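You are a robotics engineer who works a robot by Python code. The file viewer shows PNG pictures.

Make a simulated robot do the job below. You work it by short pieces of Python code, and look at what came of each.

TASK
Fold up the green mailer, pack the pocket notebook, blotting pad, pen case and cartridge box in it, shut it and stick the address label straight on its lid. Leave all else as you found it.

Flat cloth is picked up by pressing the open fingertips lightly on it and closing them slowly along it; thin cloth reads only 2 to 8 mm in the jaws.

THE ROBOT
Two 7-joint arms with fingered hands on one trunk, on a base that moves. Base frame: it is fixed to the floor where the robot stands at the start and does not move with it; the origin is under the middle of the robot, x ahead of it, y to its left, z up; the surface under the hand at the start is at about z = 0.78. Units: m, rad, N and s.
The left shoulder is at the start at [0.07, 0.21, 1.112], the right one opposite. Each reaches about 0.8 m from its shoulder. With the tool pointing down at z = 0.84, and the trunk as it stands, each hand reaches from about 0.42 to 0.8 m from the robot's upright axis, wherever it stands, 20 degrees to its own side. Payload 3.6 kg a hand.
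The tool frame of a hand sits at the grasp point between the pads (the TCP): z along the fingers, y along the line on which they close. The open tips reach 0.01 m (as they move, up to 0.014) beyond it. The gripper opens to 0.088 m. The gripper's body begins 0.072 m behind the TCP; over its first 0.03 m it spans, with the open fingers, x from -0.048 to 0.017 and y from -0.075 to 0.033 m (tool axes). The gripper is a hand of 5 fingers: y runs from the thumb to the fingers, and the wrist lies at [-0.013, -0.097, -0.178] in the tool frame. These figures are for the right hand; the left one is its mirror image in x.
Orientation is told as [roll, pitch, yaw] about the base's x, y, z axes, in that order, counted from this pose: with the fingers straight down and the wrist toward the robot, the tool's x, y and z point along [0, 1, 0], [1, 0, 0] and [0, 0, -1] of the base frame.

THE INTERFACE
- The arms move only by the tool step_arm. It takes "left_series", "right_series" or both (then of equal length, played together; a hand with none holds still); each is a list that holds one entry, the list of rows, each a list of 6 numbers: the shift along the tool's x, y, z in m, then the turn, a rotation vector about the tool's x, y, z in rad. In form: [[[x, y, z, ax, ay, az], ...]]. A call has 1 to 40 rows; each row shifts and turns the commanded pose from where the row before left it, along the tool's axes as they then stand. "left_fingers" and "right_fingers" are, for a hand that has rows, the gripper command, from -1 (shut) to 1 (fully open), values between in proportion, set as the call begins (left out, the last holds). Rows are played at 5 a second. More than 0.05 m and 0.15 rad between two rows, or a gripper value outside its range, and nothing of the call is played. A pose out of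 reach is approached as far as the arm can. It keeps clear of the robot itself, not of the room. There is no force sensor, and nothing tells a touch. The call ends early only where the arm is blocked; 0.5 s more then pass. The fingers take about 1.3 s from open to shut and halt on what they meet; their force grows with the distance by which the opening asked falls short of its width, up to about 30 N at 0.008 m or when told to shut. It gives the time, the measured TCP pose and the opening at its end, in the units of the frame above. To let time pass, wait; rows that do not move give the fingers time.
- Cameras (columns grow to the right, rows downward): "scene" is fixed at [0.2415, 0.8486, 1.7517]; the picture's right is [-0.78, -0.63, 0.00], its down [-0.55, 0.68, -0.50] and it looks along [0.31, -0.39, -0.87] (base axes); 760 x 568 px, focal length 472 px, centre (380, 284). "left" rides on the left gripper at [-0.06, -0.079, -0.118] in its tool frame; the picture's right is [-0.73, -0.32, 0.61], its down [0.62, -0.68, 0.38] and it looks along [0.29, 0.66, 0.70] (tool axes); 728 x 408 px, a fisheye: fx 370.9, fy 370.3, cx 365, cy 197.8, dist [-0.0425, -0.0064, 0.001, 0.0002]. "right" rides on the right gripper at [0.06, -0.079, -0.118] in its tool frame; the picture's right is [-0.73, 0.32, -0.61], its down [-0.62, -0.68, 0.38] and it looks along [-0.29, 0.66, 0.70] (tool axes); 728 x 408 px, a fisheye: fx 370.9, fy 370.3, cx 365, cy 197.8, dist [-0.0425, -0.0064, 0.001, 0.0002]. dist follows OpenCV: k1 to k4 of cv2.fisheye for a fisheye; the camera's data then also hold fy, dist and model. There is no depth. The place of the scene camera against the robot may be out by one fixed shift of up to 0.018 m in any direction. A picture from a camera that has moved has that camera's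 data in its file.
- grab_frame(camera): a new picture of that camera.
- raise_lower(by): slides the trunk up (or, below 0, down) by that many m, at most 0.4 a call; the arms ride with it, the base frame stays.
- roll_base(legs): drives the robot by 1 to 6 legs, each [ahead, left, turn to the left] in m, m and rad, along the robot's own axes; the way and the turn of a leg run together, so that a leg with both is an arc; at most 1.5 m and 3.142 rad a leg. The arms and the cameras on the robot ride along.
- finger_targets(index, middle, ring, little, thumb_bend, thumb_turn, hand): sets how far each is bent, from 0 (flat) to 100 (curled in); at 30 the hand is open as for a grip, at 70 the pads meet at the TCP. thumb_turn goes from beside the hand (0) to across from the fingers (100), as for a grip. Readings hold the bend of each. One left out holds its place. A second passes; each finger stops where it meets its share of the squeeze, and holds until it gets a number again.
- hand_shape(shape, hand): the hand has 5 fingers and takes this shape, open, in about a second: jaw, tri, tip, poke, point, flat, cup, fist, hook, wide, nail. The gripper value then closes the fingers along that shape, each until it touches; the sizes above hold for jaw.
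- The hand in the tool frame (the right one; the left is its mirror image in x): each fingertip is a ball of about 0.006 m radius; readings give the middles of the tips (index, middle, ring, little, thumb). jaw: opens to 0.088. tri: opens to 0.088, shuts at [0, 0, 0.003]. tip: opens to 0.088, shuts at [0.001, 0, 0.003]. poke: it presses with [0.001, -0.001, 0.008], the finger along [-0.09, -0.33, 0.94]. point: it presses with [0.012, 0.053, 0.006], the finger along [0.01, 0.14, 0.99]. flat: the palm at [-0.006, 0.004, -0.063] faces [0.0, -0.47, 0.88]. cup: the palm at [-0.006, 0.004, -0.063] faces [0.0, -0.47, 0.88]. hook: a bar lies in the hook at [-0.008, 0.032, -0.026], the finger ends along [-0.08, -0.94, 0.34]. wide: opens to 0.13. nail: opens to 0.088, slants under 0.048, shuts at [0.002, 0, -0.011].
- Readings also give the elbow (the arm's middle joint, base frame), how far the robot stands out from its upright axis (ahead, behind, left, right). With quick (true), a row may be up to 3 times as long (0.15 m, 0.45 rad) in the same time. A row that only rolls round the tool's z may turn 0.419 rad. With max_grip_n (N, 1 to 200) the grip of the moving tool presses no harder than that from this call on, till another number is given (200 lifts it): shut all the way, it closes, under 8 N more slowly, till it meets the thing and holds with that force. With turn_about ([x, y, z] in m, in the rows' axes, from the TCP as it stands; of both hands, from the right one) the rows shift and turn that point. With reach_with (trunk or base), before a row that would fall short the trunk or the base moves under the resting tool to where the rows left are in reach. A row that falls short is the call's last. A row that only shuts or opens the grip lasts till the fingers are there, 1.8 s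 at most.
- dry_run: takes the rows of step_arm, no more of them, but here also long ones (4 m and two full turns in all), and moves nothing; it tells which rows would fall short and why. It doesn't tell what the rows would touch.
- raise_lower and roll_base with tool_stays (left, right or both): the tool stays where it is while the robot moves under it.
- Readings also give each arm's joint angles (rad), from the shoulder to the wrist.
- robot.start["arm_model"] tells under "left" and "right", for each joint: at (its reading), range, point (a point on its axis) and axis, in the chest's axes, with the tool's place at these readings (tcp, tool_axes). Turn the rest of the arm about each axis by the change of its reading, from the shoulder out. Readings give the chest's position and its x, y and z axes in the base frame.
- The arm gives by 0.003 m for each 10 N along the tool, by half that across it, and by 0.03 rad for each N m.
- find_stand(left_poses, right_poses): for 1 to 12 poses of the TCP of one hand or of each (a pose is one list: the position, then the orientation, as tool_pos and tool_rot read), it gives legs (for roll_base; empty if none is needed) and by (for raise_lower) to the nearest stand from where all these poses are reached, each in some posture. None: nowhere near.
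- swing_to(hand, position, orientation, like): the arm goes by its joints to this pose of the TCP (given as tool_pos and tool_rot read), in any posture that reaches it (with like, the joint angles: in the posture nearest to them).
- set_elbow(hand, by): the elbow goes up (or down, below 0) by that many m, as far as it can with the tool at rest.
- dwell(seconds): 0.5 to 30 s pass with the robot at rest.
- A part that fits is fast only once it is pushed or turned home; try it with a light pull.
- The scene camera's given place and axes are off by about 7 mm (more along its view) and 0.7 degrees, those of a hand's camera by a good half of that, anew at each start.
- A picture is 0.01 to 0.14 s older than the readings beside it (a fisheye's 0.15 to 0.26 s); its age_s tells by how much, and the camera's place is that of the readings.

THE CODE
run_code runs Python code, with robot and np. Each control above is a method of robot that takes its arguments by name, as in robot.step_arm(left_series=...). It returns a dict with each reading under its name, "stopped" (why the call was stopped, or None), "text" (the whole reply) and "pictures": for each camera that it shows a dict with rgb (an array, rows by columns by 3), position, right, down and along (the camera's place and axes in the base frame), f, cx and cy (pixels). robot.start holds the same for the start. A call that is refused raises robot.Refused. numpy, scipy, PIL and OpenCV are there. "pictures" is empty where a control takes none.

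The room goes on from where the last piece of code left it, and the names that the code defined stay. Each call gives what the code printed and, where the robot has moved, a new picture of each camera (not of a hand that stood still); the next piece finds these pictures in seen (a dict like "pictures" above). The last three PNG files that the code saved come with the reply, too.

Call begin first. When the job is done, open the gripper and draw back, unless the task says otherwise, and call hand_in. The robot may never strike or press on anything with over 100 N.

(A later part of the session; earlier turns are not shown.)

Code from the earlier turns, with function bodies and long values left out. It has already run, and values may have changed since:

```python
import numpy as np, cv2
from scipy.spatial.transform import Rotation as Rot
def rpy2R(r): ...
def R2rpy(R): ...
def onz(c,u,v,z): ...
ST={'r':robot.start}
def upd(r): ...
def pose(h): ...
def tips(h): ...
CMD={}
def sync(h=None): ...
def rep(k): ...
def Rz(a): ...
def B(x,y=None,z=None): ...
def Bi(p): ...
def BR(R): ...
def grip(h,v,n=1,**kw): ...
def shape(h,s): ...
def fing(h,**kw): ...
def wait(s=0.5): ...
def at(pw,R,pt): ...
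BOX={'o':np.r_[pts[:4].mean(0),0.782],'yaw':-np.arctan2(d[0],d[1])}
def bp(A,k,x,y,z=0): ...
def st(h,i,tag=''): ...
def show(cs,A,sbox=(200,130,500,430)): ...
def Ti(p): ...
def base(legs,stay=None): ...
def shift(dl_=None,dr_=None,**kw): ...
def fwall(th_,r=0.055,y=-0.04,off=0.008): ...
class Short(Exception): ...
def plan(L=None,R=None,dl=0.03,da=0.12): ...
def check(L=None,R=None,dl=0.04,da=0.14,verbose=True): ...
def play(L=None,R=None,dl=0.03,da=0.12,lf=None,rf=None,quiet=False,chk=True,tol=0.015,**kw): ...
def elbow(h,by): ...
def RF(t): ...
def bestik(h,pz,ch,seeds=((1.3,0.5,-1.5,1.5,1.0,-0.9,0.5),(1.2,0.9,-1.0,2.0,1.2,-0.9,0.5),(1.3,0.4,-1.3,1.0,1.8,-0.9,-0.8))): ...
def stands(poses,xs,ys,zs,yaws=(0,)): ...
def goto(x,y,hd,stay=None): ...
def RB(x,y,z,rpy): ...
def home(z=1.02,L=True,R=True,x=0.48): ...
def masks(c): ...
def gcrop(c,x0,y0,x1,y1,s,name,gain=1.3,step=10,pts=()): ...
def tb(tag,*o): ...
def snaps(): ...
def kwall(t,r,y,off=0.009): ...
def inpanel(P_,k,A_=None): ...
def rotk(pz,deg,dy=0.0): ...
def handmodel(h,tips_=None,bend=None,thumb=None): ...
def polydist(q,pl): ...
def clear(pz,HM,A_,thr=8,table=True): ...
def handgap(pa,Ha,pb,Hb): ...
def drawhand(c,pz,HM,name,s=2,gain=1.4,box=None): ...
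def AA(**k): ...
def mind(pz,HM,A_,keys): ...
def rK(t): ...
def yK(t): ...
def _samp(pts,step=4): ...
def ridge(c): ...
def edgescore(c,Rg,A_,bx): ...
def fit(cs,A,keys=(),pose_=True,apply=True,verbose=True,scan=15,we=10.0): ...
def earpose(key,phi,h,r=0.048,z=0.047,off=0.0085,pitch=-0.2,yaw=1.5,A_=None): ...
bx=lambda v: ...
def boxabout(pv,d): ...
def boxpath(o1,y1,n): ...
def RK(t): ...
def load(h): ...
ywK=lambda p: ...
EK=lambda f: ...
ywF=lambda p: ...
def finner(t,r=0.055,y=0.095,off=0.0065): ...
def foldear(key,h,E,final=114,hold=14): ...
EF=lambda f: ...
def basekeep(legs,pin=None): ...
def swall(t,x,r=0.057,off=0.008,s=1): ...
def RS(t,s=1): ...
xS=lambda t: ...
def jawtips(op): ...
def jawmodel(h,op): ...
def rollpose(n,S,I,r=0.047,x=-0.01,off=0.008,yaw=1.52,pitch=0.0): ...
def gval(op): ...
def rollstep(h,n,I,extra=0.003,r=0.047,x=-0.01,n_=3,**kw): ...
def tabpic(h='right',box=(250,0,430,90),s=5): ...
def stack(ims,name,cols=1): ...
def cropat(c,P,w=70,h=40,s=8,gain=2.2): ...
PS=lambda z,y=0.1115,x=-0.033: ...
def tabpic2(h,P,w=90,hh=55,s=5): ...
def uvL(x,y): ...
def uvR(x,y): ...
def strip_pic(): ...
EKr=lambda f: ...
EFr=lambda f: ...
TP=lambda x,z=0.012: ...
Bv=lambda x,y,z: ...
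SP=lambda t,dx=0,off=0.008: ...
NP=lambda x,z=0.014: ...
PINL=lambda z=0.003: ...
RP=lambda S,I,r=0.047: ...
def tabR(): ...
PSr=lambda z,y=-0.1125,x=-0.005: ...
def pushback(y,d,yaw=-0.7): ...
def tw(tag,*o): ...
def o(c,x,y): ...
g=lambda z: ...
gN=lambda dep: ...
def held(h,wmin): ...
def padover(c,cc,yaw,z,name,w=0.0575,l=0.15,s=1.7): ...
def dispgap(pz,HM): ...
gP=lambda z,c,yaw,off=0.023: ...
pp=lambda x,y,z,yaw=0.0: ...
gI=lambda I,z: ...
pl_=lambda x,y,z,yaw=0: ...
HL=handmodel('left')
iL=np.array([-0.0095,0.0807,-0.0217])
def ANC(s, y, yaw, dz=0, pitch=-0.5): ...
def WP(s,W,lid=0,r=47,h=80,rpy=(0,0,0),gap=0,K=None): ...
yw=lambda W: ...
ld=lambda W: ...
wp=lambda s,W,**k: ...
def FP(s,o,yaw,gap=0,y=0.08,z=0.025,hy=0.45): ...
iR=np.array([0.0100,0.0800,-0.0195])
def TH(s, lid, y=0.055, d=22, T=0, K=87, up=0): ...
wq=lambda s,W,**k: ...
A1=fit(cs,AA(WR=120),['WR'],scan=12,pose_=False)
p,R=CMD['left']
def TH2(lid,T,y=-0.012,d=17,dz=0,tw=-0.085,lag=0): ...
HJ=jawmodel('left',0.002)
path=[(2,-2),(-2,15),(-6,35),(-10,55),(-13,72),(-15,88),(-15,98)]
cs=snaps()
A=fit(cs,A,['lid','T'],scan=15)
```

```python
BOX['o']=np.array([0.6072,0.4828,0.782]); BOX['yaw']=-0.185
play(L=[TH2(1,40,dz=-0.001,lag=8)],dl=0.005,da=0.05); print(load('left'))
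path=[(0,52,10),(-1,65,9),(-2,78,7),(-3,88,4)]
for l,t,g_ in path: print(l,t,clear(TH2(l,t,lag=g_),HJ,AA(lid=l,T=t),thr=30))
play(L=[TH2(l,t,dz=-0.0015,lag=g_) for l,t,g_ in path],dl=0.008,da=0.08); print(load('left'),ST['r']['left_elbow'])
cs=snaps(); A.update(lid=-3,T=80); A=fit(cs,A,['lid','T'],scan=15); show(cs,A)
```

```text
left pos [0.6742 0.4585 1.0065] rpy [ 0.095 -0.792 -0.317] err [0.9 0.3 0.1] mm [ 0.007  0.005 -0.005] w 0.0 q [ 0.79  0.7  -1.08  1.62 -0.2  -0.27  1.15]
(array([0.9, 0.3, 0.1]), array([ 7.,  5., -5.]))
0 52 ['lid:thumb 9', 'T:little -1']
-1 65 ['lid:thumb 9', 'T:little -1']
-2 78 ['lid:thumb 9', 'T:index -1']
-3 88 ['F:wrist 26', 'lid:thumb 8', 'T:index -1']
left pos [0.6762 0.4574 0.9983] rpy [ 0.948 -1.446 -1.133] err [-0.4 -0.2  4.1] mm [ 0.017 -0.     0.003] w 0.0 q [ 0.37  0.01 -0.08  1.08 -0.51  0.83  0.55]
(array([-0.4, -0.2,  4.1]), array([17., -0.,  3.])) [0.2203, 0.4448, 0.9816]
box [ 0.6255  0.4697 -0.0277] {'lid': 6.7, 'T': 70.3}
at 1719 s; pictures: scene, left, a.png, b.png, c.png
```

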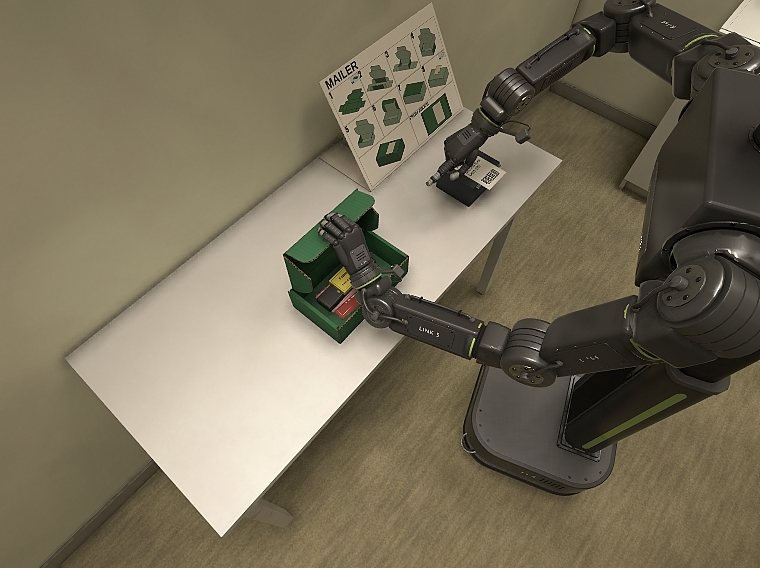

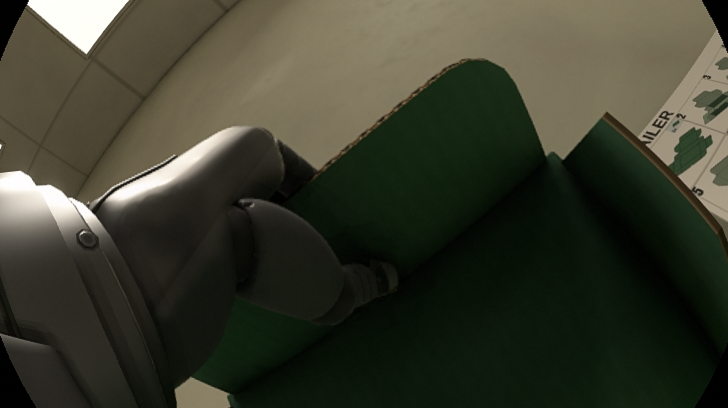

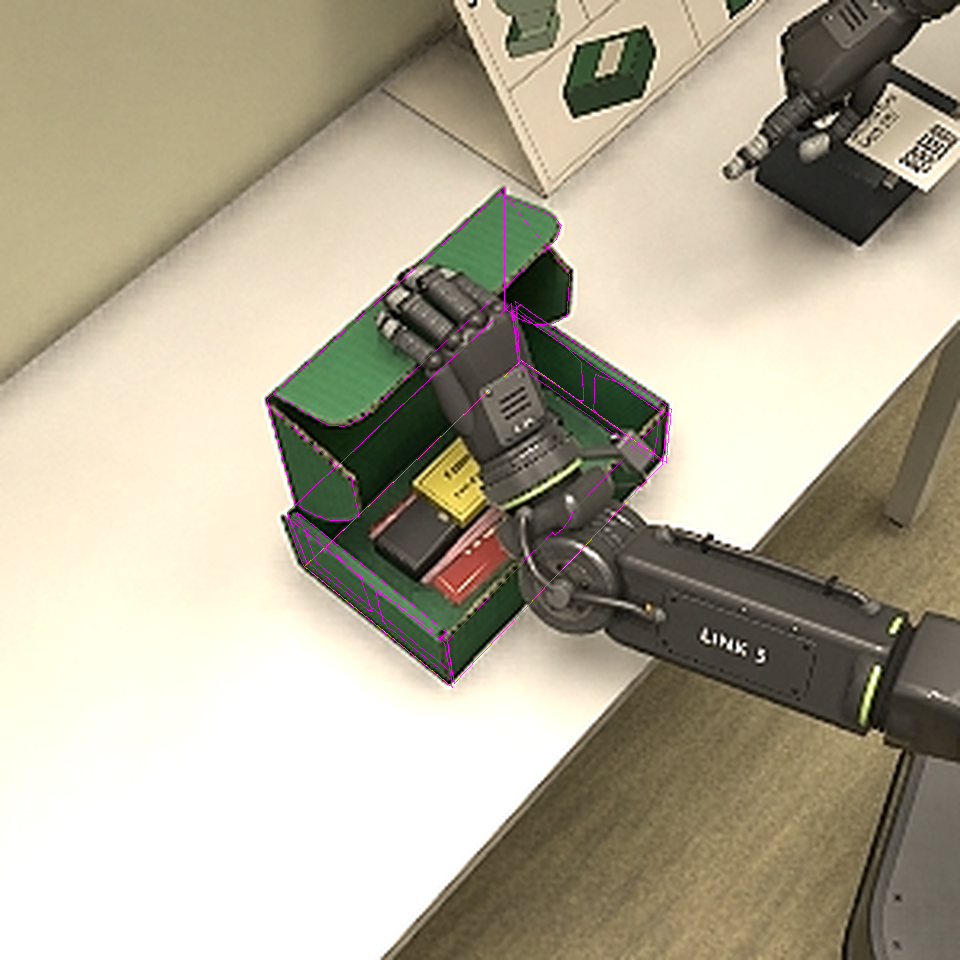

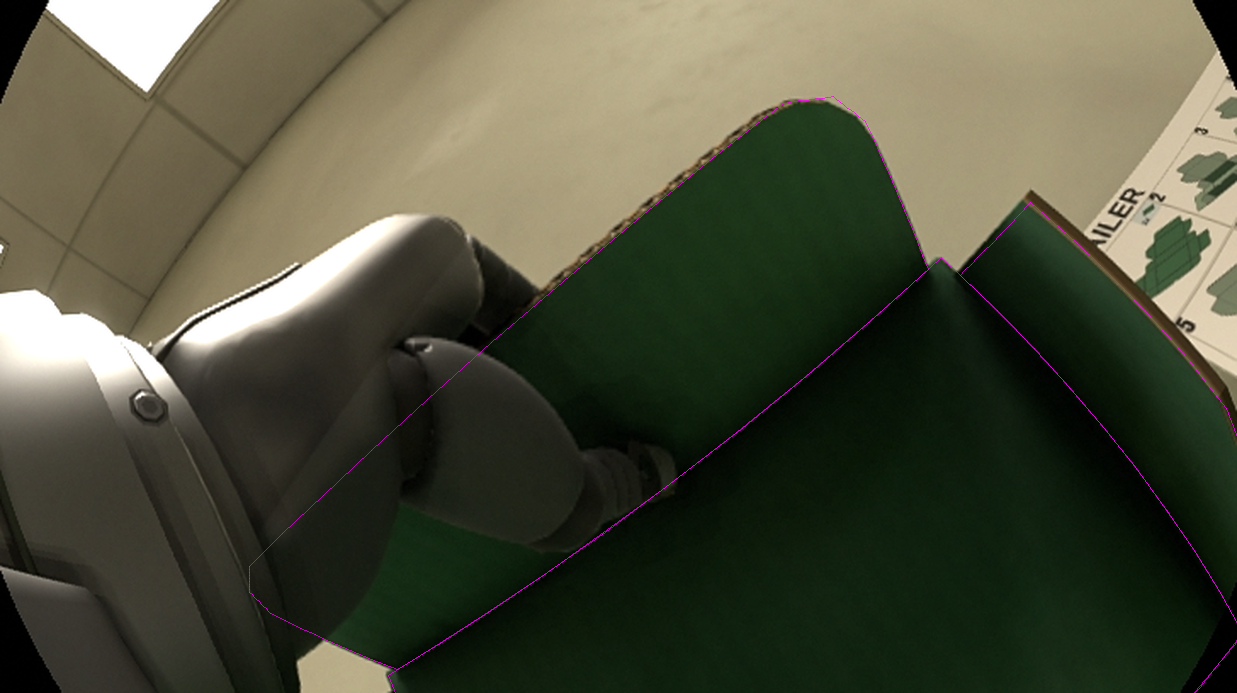

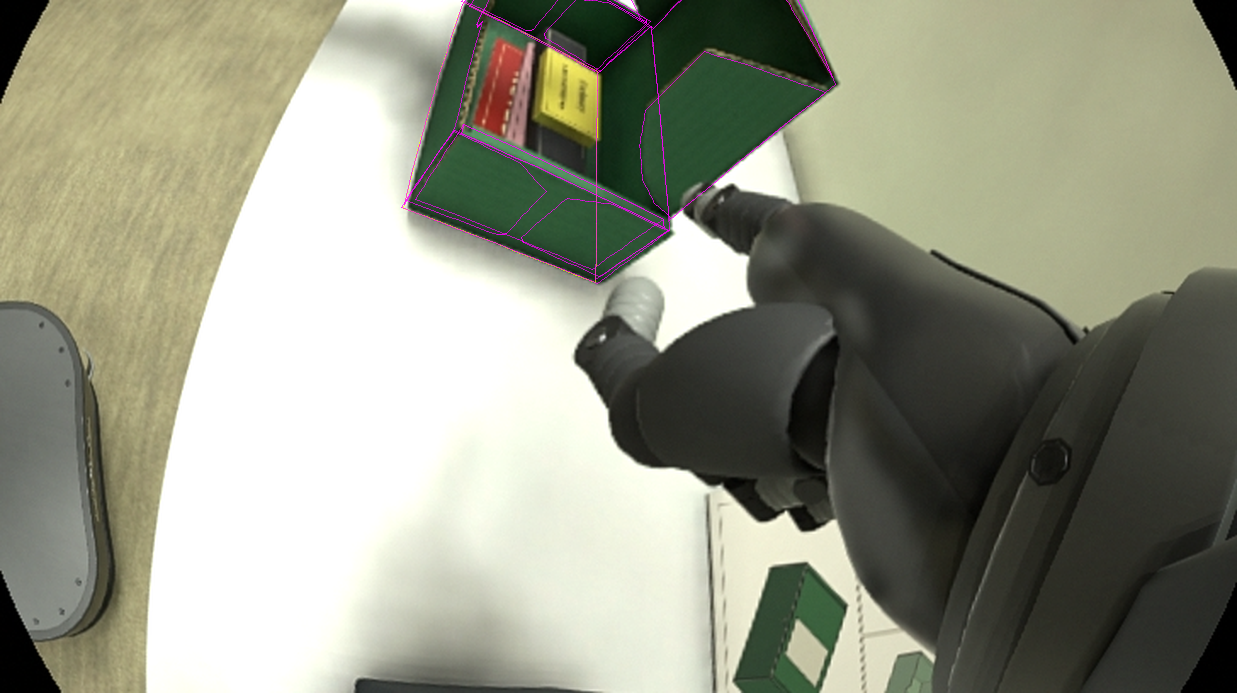

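```python
p,R=CMD['left']; print(np.round(Bi(p)*1000), clear(pose('left'),HJ,A,thr=40))
play(L=[(p+Bv([0.016,0,0.0]) if True else p,R)],dl=0.004); print(load('left'))
cs=snaps(); A=fit(cs,AA(lid=1,T=76),['lid','T'],scan=10)
wait(9)
cs=snaps(); A=fit(cs,A,['lid','T'],scan=6); show(cs,A); print(load('left'))
```

```text
[ 51. -11. 212.] ['F:wrist 39', 'lid:thumb 7', 'T:index -1']
Traceback (most recent call last):
  File "code211", line 2, in <module>
    play(L=[(p+Bv([0.016,0,0.0]) if True else p,R)],dl=0.004); print(load('left'))
               ~~^^^^^^^^^^^^^^^
TypeError: <lambda>() missing 2 required positional arguments: 'y' and 'z'
at 1719 s; pictures: none, as the robot has not moved
```

```python
play(L=[(p+Bv(0.016,0,0.0),R)],dl=0.004); print(load('left'))
cs=snaps(); A=fit(cs,AA(lid=1,T=76),['lid','T'],scan=10)
wait(9)
cs=snaps(); A=fit(cs,A,['lid','T'],scan=6); show(cs,A); print(load('left'))
```

```text
left pos [0.6917 0.4568 0.9984] rpy [ 0.955 -1.448 -1.141] err [-0.9 -0.4  4.2] mm [ 0.015 -0.002  0.001] w 0.0 q [ 0.44 -0.   -0.08  0.98 -0.51  0.86  0.52]
(array([-0.9, -0.4,  4.2]), array([15., -2.,  1.]))
box [ 0.6277  0.4689 -0.0314] {'lid': 1.4, 'T': 76.0}
box [ 0.6281  0.4689 -0.022 ] {'lid': 1.7, 'T': 80.9}
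(array([ 0.2, -1.2,  3.4]), array([13., -3., -2.]))
at 1730 s; pictures: scene, left, a.png, b.png, c.png
```

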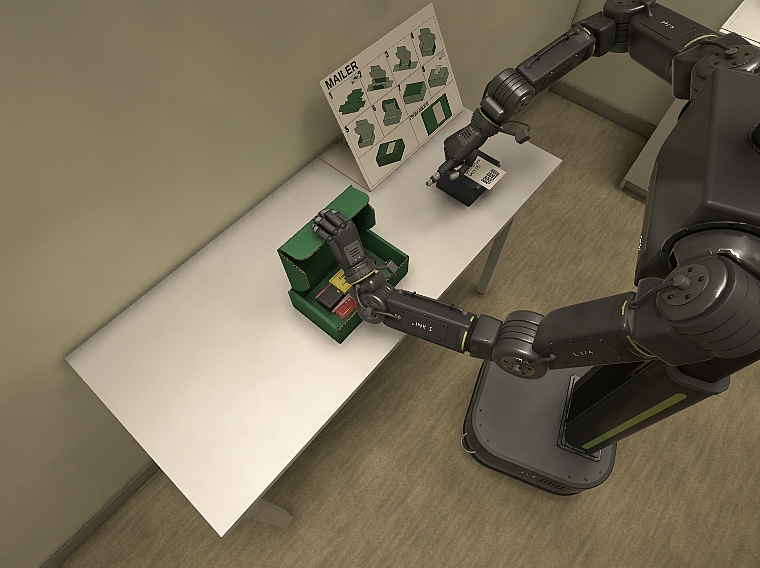

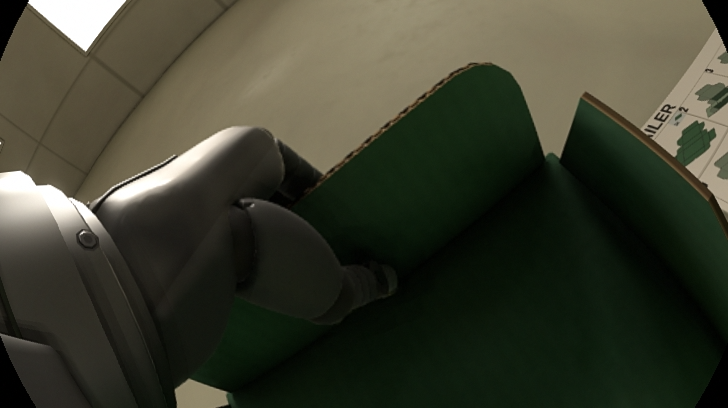

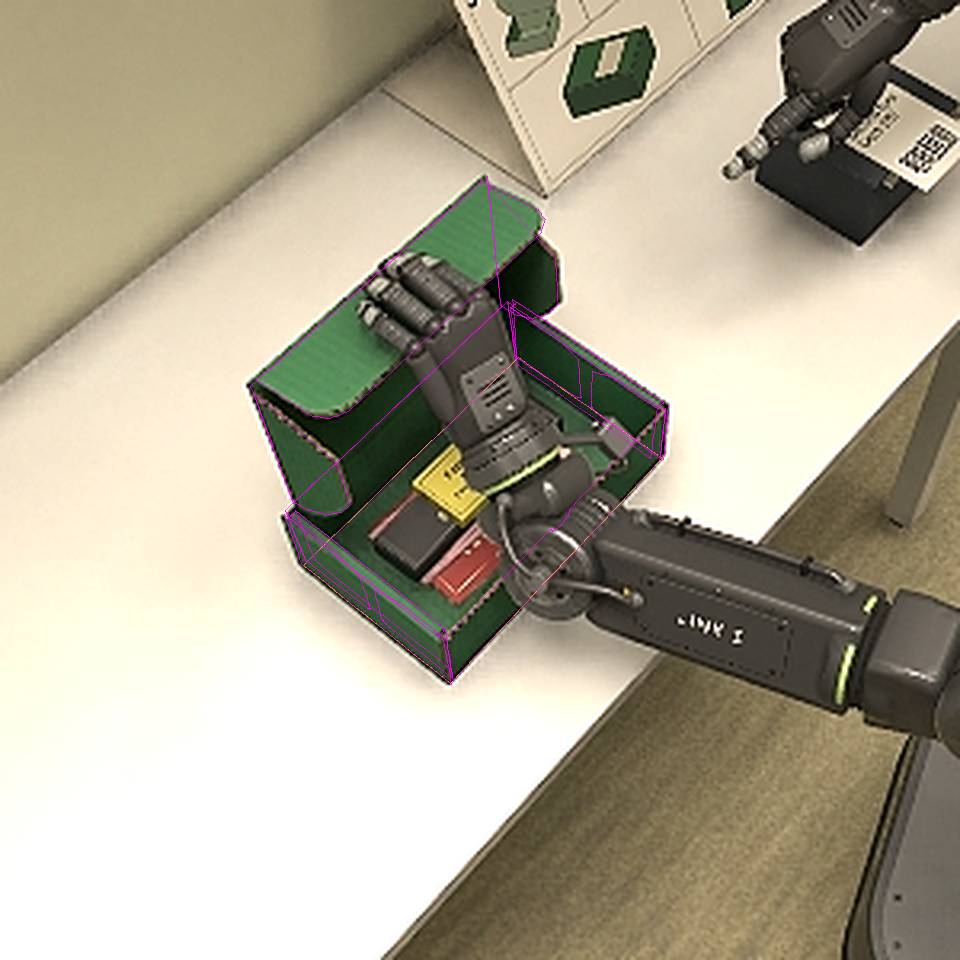

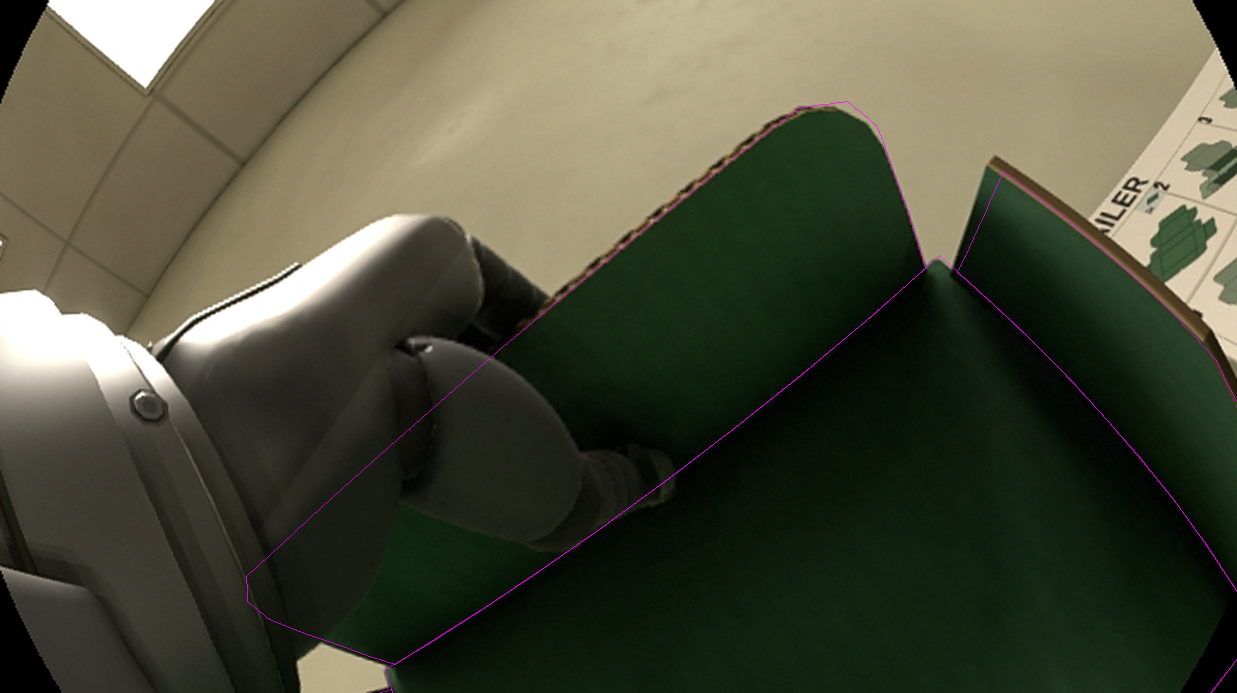

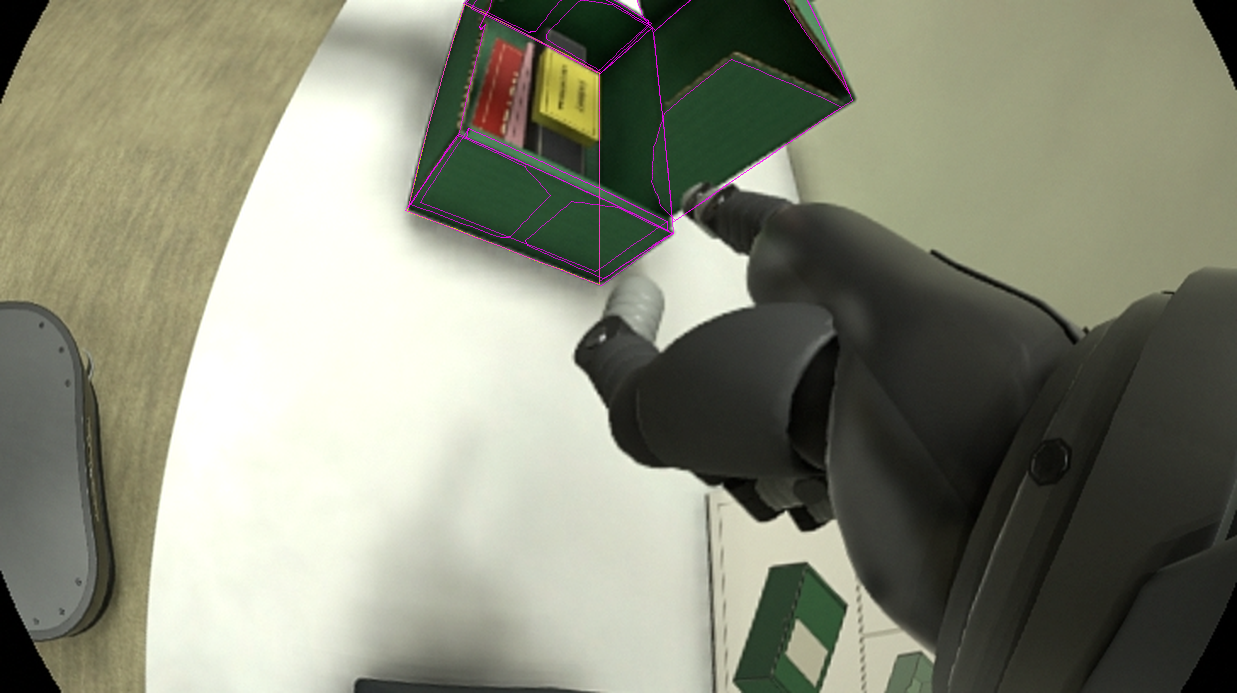

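```python
p,R=CMD['left']
Rb=Rot.from_rotvec(Bv(0,1,0)*np.radians(24)).as_matrix()
print(np.round(Rb@R[:,2],2))
p2=p+Bv(-0.003,0,0.011)
play(L=[(p2,Rb@R)],dl=0.005,da=0.07); print(load('left'))
grip('left',gval(0.045),3,max_grip_n=200)
R2=Rb@R
play(L=[(p2-R2[:,2]*0.075,R2)],dl=0.015)
cs=snaps(); A=fit(cs,AA(lid=6,T=60),['lid','T','WL','WR'],scan=12); show(cs,A)
```

```text
[ 0.87 -0.18 -0.46]
left pos [0.6915 0.4561 1.0043] rpy [ 0.028 -1.089 -0.238] err [ 1.9 -1.1 -0.9] mm [ 0.003 -0.002 -0.003] w 0.0 q [ 0.42  0.33 -0.48  1.44 -0.57  0.11  1.03]
(array([ 1.9, -1.1, -0.9]), array([ 3., -2., -3.]))
left pos [0.6244 0.4703 1.0413] rpy [ 0.023 -1.088 -0.228] err [-0.2 -0.5  1.3] mm [ 0.001 -0.     0.003] w 0.0445 q [ 0.3   0.56 -0.5   1.79 -0.48 -0.05  1.1 ]
box [ 0.63    0.4674 -0.007 ] {'lid': 3.8, 'T': 57.8, 'WL': 96.3, 'WR': 95.0}
at 1736 s; pictures: scene, left, a.png, b.png, c.png
```

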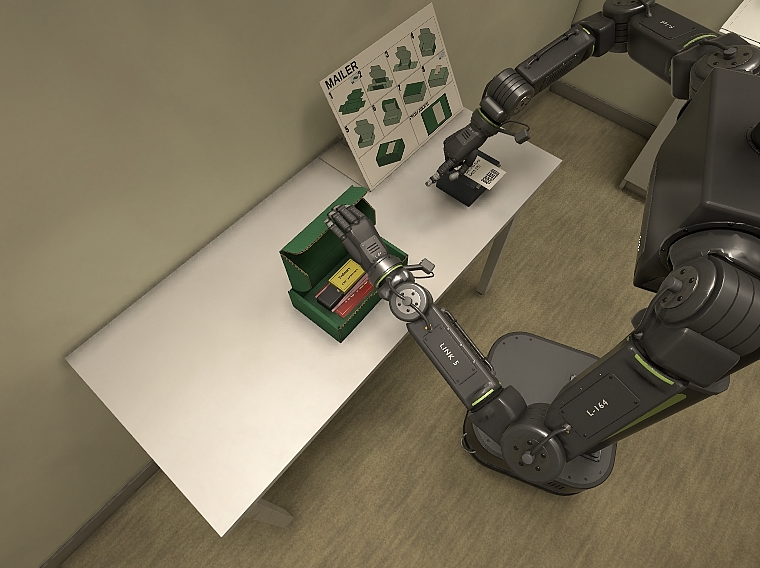

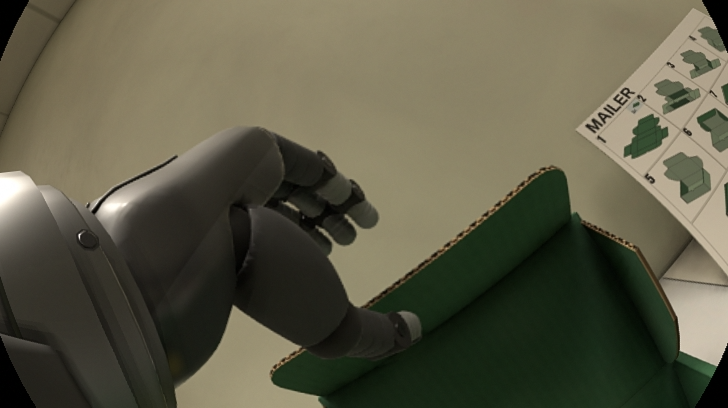

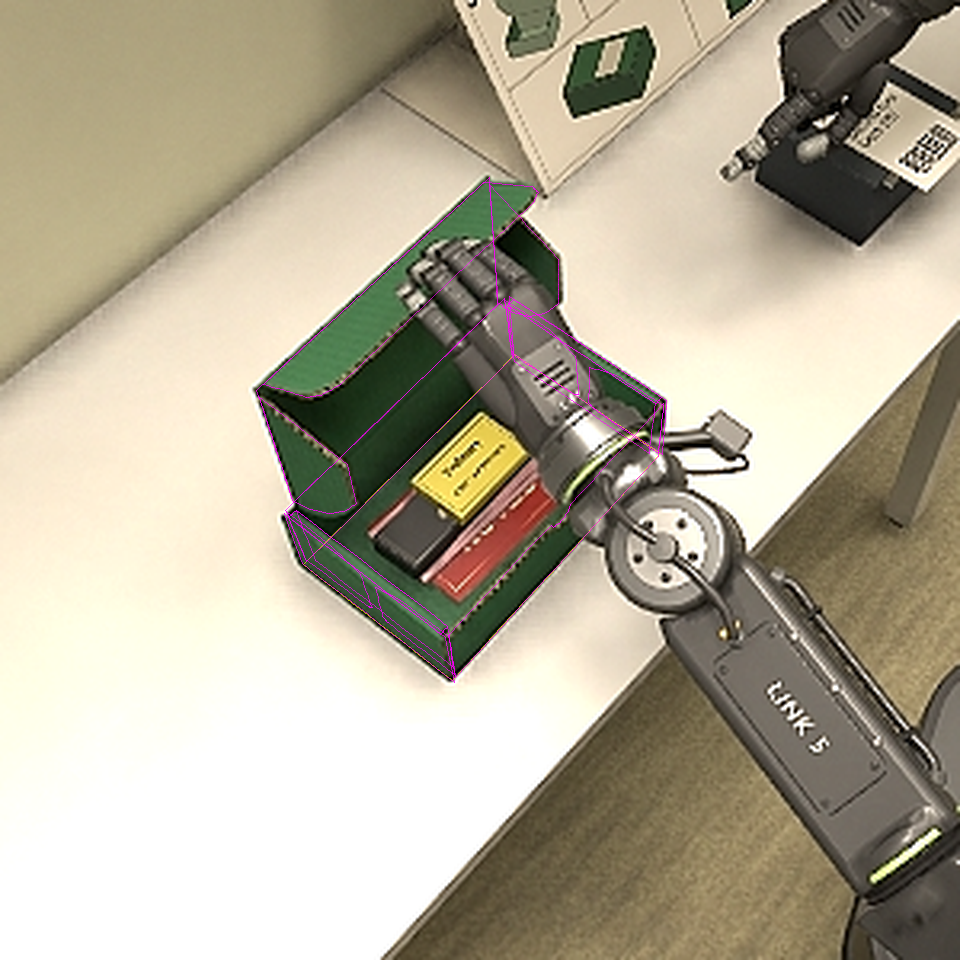

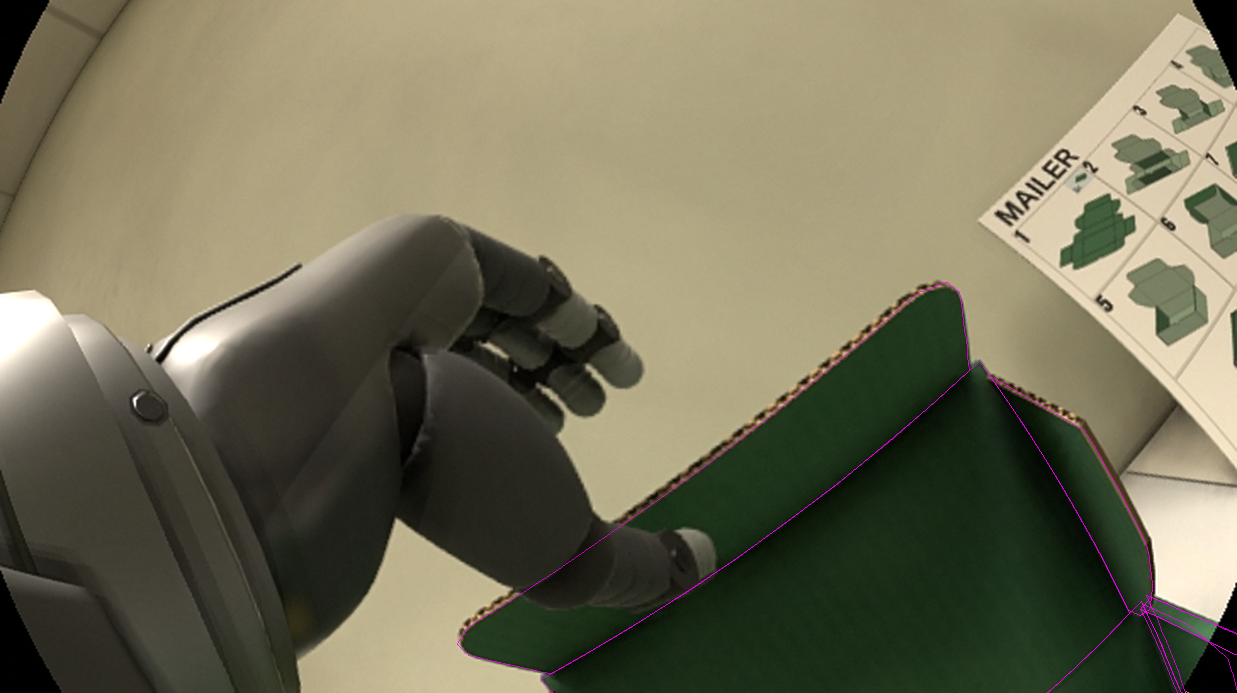

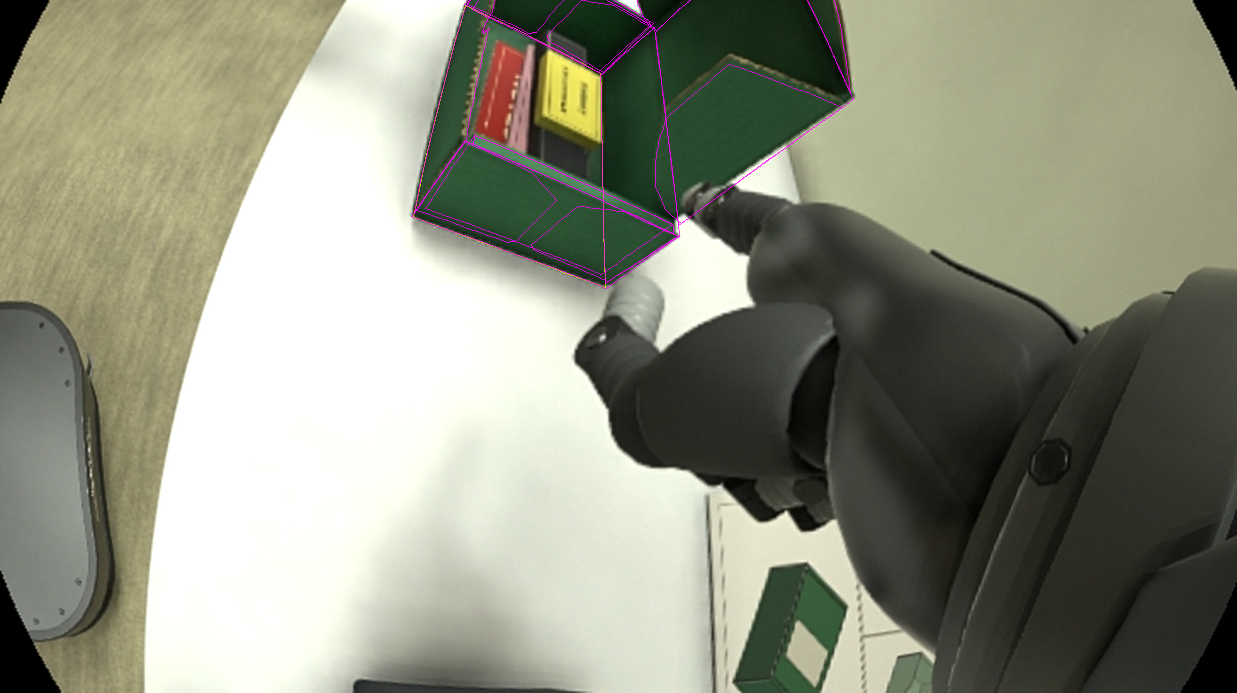

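```python
from scipy.optimize import brentq
def CL(lid,T,rt=42,op=0.06,y=0.0,K=88,pmax=0.3,gap=0):
    A_=AA(lid=lid,T=T,K=K); D=op+0.012
    th=bp(A_,'T',283.5+rt,y*1000,-7.5-gap)
    fg=lambda a:bp(A_,'lid',283.5-a,y*1000,-7.5)
    a=brentq(lambda a:np.linalg.norm(fg(a)-th)-D,0,120); v=fg(a)-th
    pit=min(np.arctan2(-v[2],v[0]),pmax)
    R=BR(rpy2R([0,pit,0]))
    return at(B(th),R,[0,-D/2,0.002]),a,pit
HRj=jawmodel('right',0.06)
for l,t in ((4,58),(20,67),(33,76),(40,86),(46,97),(52,107),(60,107),(66,107),(69,107)):
    pz,a,pit=CL(l,t); A_=AA(lid=l,T=t,K=88); print(l,t,round(a),round(pit,2),np.round(Bi(pz[0])*1000),np.round(bp(A_,'T',349,0,-1.5)*1000,1),clear(pz,HRj,A_,thr=12))
def BK(yaw=-1.8,y=0.0,z=0.035,gap=0,pitch=0): return at(B(0.0713+0.0015+0.002+0.006+gap,y,z),BR(rpy2R([0,pitch,yaw])),iL)
for yaw in (-1.7,-1.8,-1.9): print(yaw,clear(BK(yaw),HL,A,thr=20),handgap(BK(yaw),HL,CL(4,58)[0],HRj))
ps=[('left',BK()),('right',CL(4,58)[0]),('right',CL(66,107)[0])]
stands(ps,(0.1,0.16,0.22),(0.7,0.8),(1.18,1.28),(-0.2,-0.4,-0.6))
```

```text
4 58 32 0.3 [ 71.   0. 231.] [ 13.    0.  246.1] ['T:thumb -1']
20 67 34 0.3 [ 24.   0. 208.] [-34.6   0.  212.5] ['T:thumb -1']
33 76 38 0.3 [ -6.   0. 178.] [-61.4   0.  174.4] ['lid:middle 1', 'T:thumb -1']
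40 86 42 0.16 [-16.  -0. 161.] [-67.5   0.  147.1] ['lid:index -1', 'T:thumb -1']
46 97 49 0.03 [-20.  -0. 146.] [-65.8   0.  122.9] ['lid:index -1', 'T:thumb -1']
52 107 57 -0.07 [-21.  -0. 131.] [-60.4   0.  102.4] ['lid:index -1', 'T:thumb -1']
60 107 57 -0.21 [-28.  -0. 117.] [-63.3   0.   83.5] ['lid:middle -1', 'T:thumb -1']
66 107 57 -0.31 [-32.  -0. 106.] [-63.7   0.   69.1] ['lid:middle -1', 'T:thumb -1']
69 107 57 -0.36 [-34.  -0. 101.] [-63.4   0.   61.9] ['F:thumb 11', 'lid:index -1', 'T:thumb -1']
-1.7 ['K:index -0', 'lid:thumbM 3', 'KL:thumbM 16', 'SL:thumbM 19', 'sL:thumbM 17', 'IL:thumbM 16', 'WL:thumbM 10'] flange-index 114
-1.8 ['K:index -0', 'lid:indexP 8', 'WL:thumbM 18'] flange-index 112
-1.9 ['K:index -0', 'lid:indexP 12'] flange-index 110
(0.31498505265521537, 0.22, 0.8, 1.28, -0.6, array([0.67, 0.31, 0.68]))
(0.2990984080422172, 0.22, 0.7, 1.28, -0.6, array([0.74, 0.3 , 0.53]))
(0.28915240083743177, 0.22, 0.7, 1.28, -0.4, array([0.61, 0.29, 0.45]))
(0.26978897245862943, 0.16, 0.7, 1.28, -0.6, array([0.56, 0.27, 0.59]))
(0.2618783154171458, 0.22, 0.7, 1.28, -0.2, array([0.27, 0.26, 0.33]))
(0.23994821883737916, 0.22, 0.7, 1.18, -0.6, array([0.66, 0.24, 0.32]))
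(0.23506605835524463, 0.22, 0.8, 1.18, -0.4, array([0.51, 0.24, 0.29]))
(0.23222553161095316, 0.22, 0.8, 1.18, -0.6, array([0.61, 0.23, 0.45]))
at 1736 s; pictures: none, as the robot has not moved
```

```python
print(onz(cs[0],283,524,0.0),ST['r']['stands out'])
play(L=[(np.array([0.57,0.49,1.10]),rpy2R([0,-0.7,-0.2])),(np.array([0.53,0.52,1.15]),rpy2R([0,-0.2,-0.3]))],R=[(np.array([0.57,0.10,1.05]),rpy2R([0,-0.1,0.9])),(np.array([0.60,0.0,1.15]),rpy2R([0,-0.1,0.7]))],dl=0.03)
elbow('left',0.25)
shape('left','point'); fing('left',index=0); shape('right','jaw'); grip('right',gval(0.06),2)
goto(0.13,0.74,-0.45); rep('left'); rep('right'); print(ST['r']['left_elbow'],ST['r']['right_elbow'])
```

```text
[0.5445 0.9847 0.    ] [0.634, 0.267, 0.437, 0.534]
left pos [0.531  0.5188 1.1504] rpy [ 0.005 -0.197 -0.3  ] err [ 1.  -1.2  0.4] mm [0.006 0.001 0.001] w 0.0445 q [ 1.45  1.14 -1.26  2.04  1.34 -0.97  0.36]
right pos [ 0.6002 -0.0003  1.1491] rpy [ 0.005 -0.101  0.699] err [ 0.2 -0.3 -0.9] mm [ 0.004  0.002 -0.   ] w 0.0404 q [ 1.34  1.61 -1.12  2.18  1.56 -1.    0.21]
left elbow [0.1508, 0.6751, 1.3931] [ 2.5   0.94 -2.56  2.04  1.6  -0.4   0.45]
 [0.135, 0.7266, -0.463]
left pos [0.6902 0.6604 1.1517] rpy [ 0.003 -0.199 -1.059] err [0. 0. 0.] mm [0. 0. 0.] w 0.0399 q [ 2.5   0.94 -2.55  2.04  1.6  -0.41  0.45]
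right pos [0.3832 0.2358 1.1498] rpy [ 0.005 -0.107 -0.062] err [0. 0. 0.] mm [0. 0. 0.] w 0.0602 q [ 1.49  1.61 -1.27  2.18  1.56 -1.01  0.21]
[0.5204, 1.0347, 1.3961] [-0.0203, 0.2251, 1.2596]
at 1750 s; pictures: scene, right, left
```

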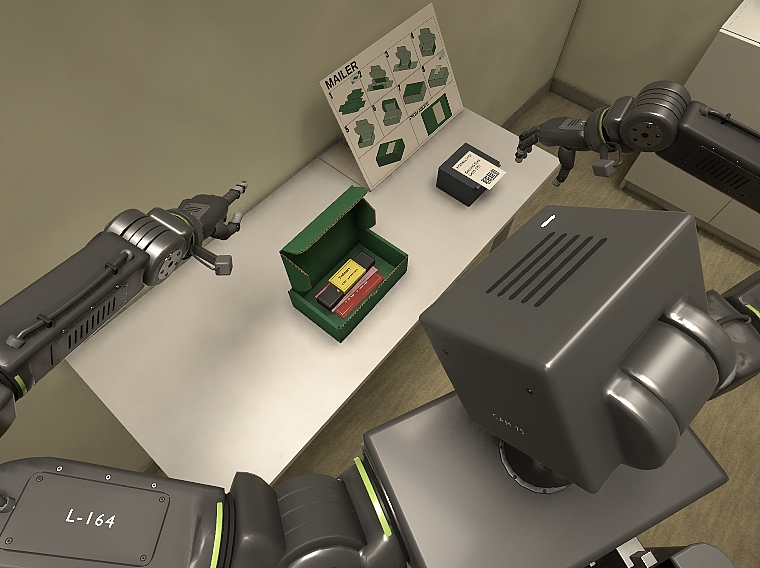

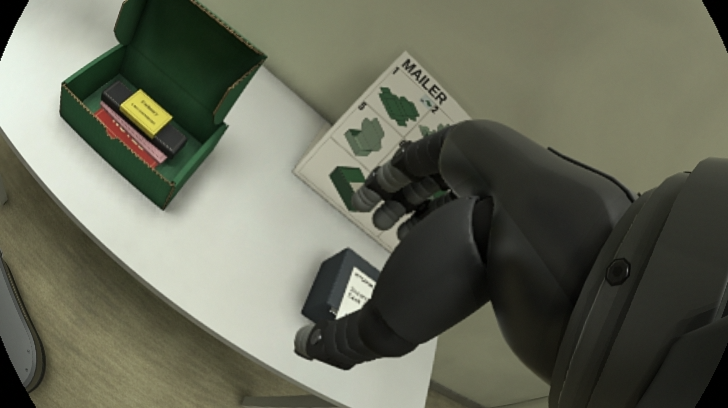

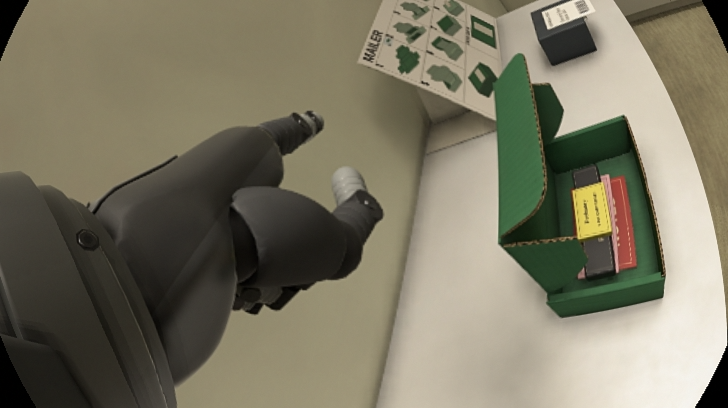

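```python
HL=handmodel('left')
pl=[at(B(0.10,0.16,0.25),BR(rpy2R([0,0,-1.5])),iL),at(B(0.105,0.14,0.10),BR(rpy2R([0,0,-1.8])),iL),BK(-1.85,y=0.06,z=0.04,gap=0.016),BK(-1.85,gap=0.012)]
for q in pl: print(clear(q,HL,A,thr=25))
check(L=pl+[BK(-1.85,gap=-0.03)])
play(L=pl,dl=0.025)
play(L=[BK(-1.85,gap=-0.028)],dl=0.005)
BOX['o']=BOX['o']+Bv(-0.027,0,0)
play(R=[(B(-0.06,-0.08,0.30),BR(rpy2R([0,0.0,0.0])))],dl=0.03)
cs=snaps(); A=fit(cs,A,['lid','T','WL','WR'],scan=6); show(cs,A); print(np.round(Bi(tips('left')[0])*1000,1))
```

```text
[]
[]
['K:index 15', 'lid:indexP 23']
['K:index 11', 'lid:indexP 21']
check 15 {'left hand would fall short': 'row 11, 12, 13 (row 11: the arm is stretched; short by 0.015 m and 0.0 rad; another posture of the arm reaches the last pose; with reach_with the robot looks for a place from which the rows are in reach)'}
Traceback (most recent call last):
  File "code216", line 5, in <module>
    play(L=pl,dl=0.025)
    ~~~~^^^^^^^^^^^^^^^
Short: dry run: {'left hand would fall short': 'row 19, 20, 21, 22 (row 19: the arm is stretched; short by 0.011 m and 0.0 rad; the last pose is in reach with the trunk moved by -0.1 m; with reach_with the robot looks for a place from which the rows are in reach)'}
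at 1750 s; pictures: scene
```

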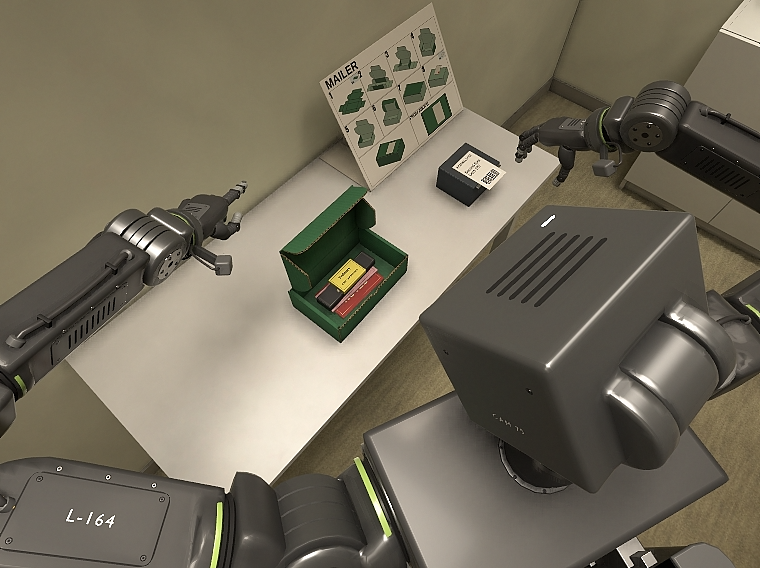

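```python
goto(0.175,0.70,-0.463)
r=upd(robot.raise_lower(by=-0.02)); sync(); print(r['chest position'])
check(L=pl+[BK(-1.85,gap=-0.03)])
play(L=pl,dl=0.025)
play(L=[BK(-1.85,gap=-0.028)],dl=0.005)
BOX['o']=BOX['o']+Bv(-0.027,0,0)
play(R=[(B(-0.06,-0.08,0.30),BR(rpy2R([0,0.0,0.0])))],dl=0.03)
cs=snaps(); A=fit(cs,A,['lid','T','WL','WR'],scan=6); show(cs,A); print(np.round(Bi(tips('left')[0])*1000,1))
```

```text
[0.1754, 0.7054, -0.462]
[0.1768, 0.7006, 1.2367]
check 15 ok
left pos [0.7537 0.5414 0.7958] rpy [-0.006  0.    -1.858] err [-1.  -0.1  0.5] mm [ 0.002  0.006 -0.001] w 0.0398 q [ 1.21  0.37 -1.87  0.78  2.4  -0.78 -1.45]
left pos [0.7139 0.5413 0.795 ] rpy [-0.004  0.    -1.857] err [-0.8 -0.5 -0.3] mm [ 0.001  0.004 -0.   ] w 0.0371 q [ 1.25  0.47 -1.94  1.07  2.32 -0.62 -1.28]
right pos [0.5412 0.3902 1.0848] rpy [ 0.     0.002 -0.007] err [-1.2  2.2  2.8] mm [ 0.     0.002 -0.   ] w 0.0602 q [ 1.54  0.92 -1.43  2.22  1.13 -1.25  0.9 ]
box [ 0.6015  0.4706 -0.0707] {'lid': 3.8, 'T': 58.9, 'WL': 97.8, 'WR': 95.8}
[81.8  2.9 31.2]
at 1763 s; pictures: scene, right, left, a.png, b.png, c.png
```

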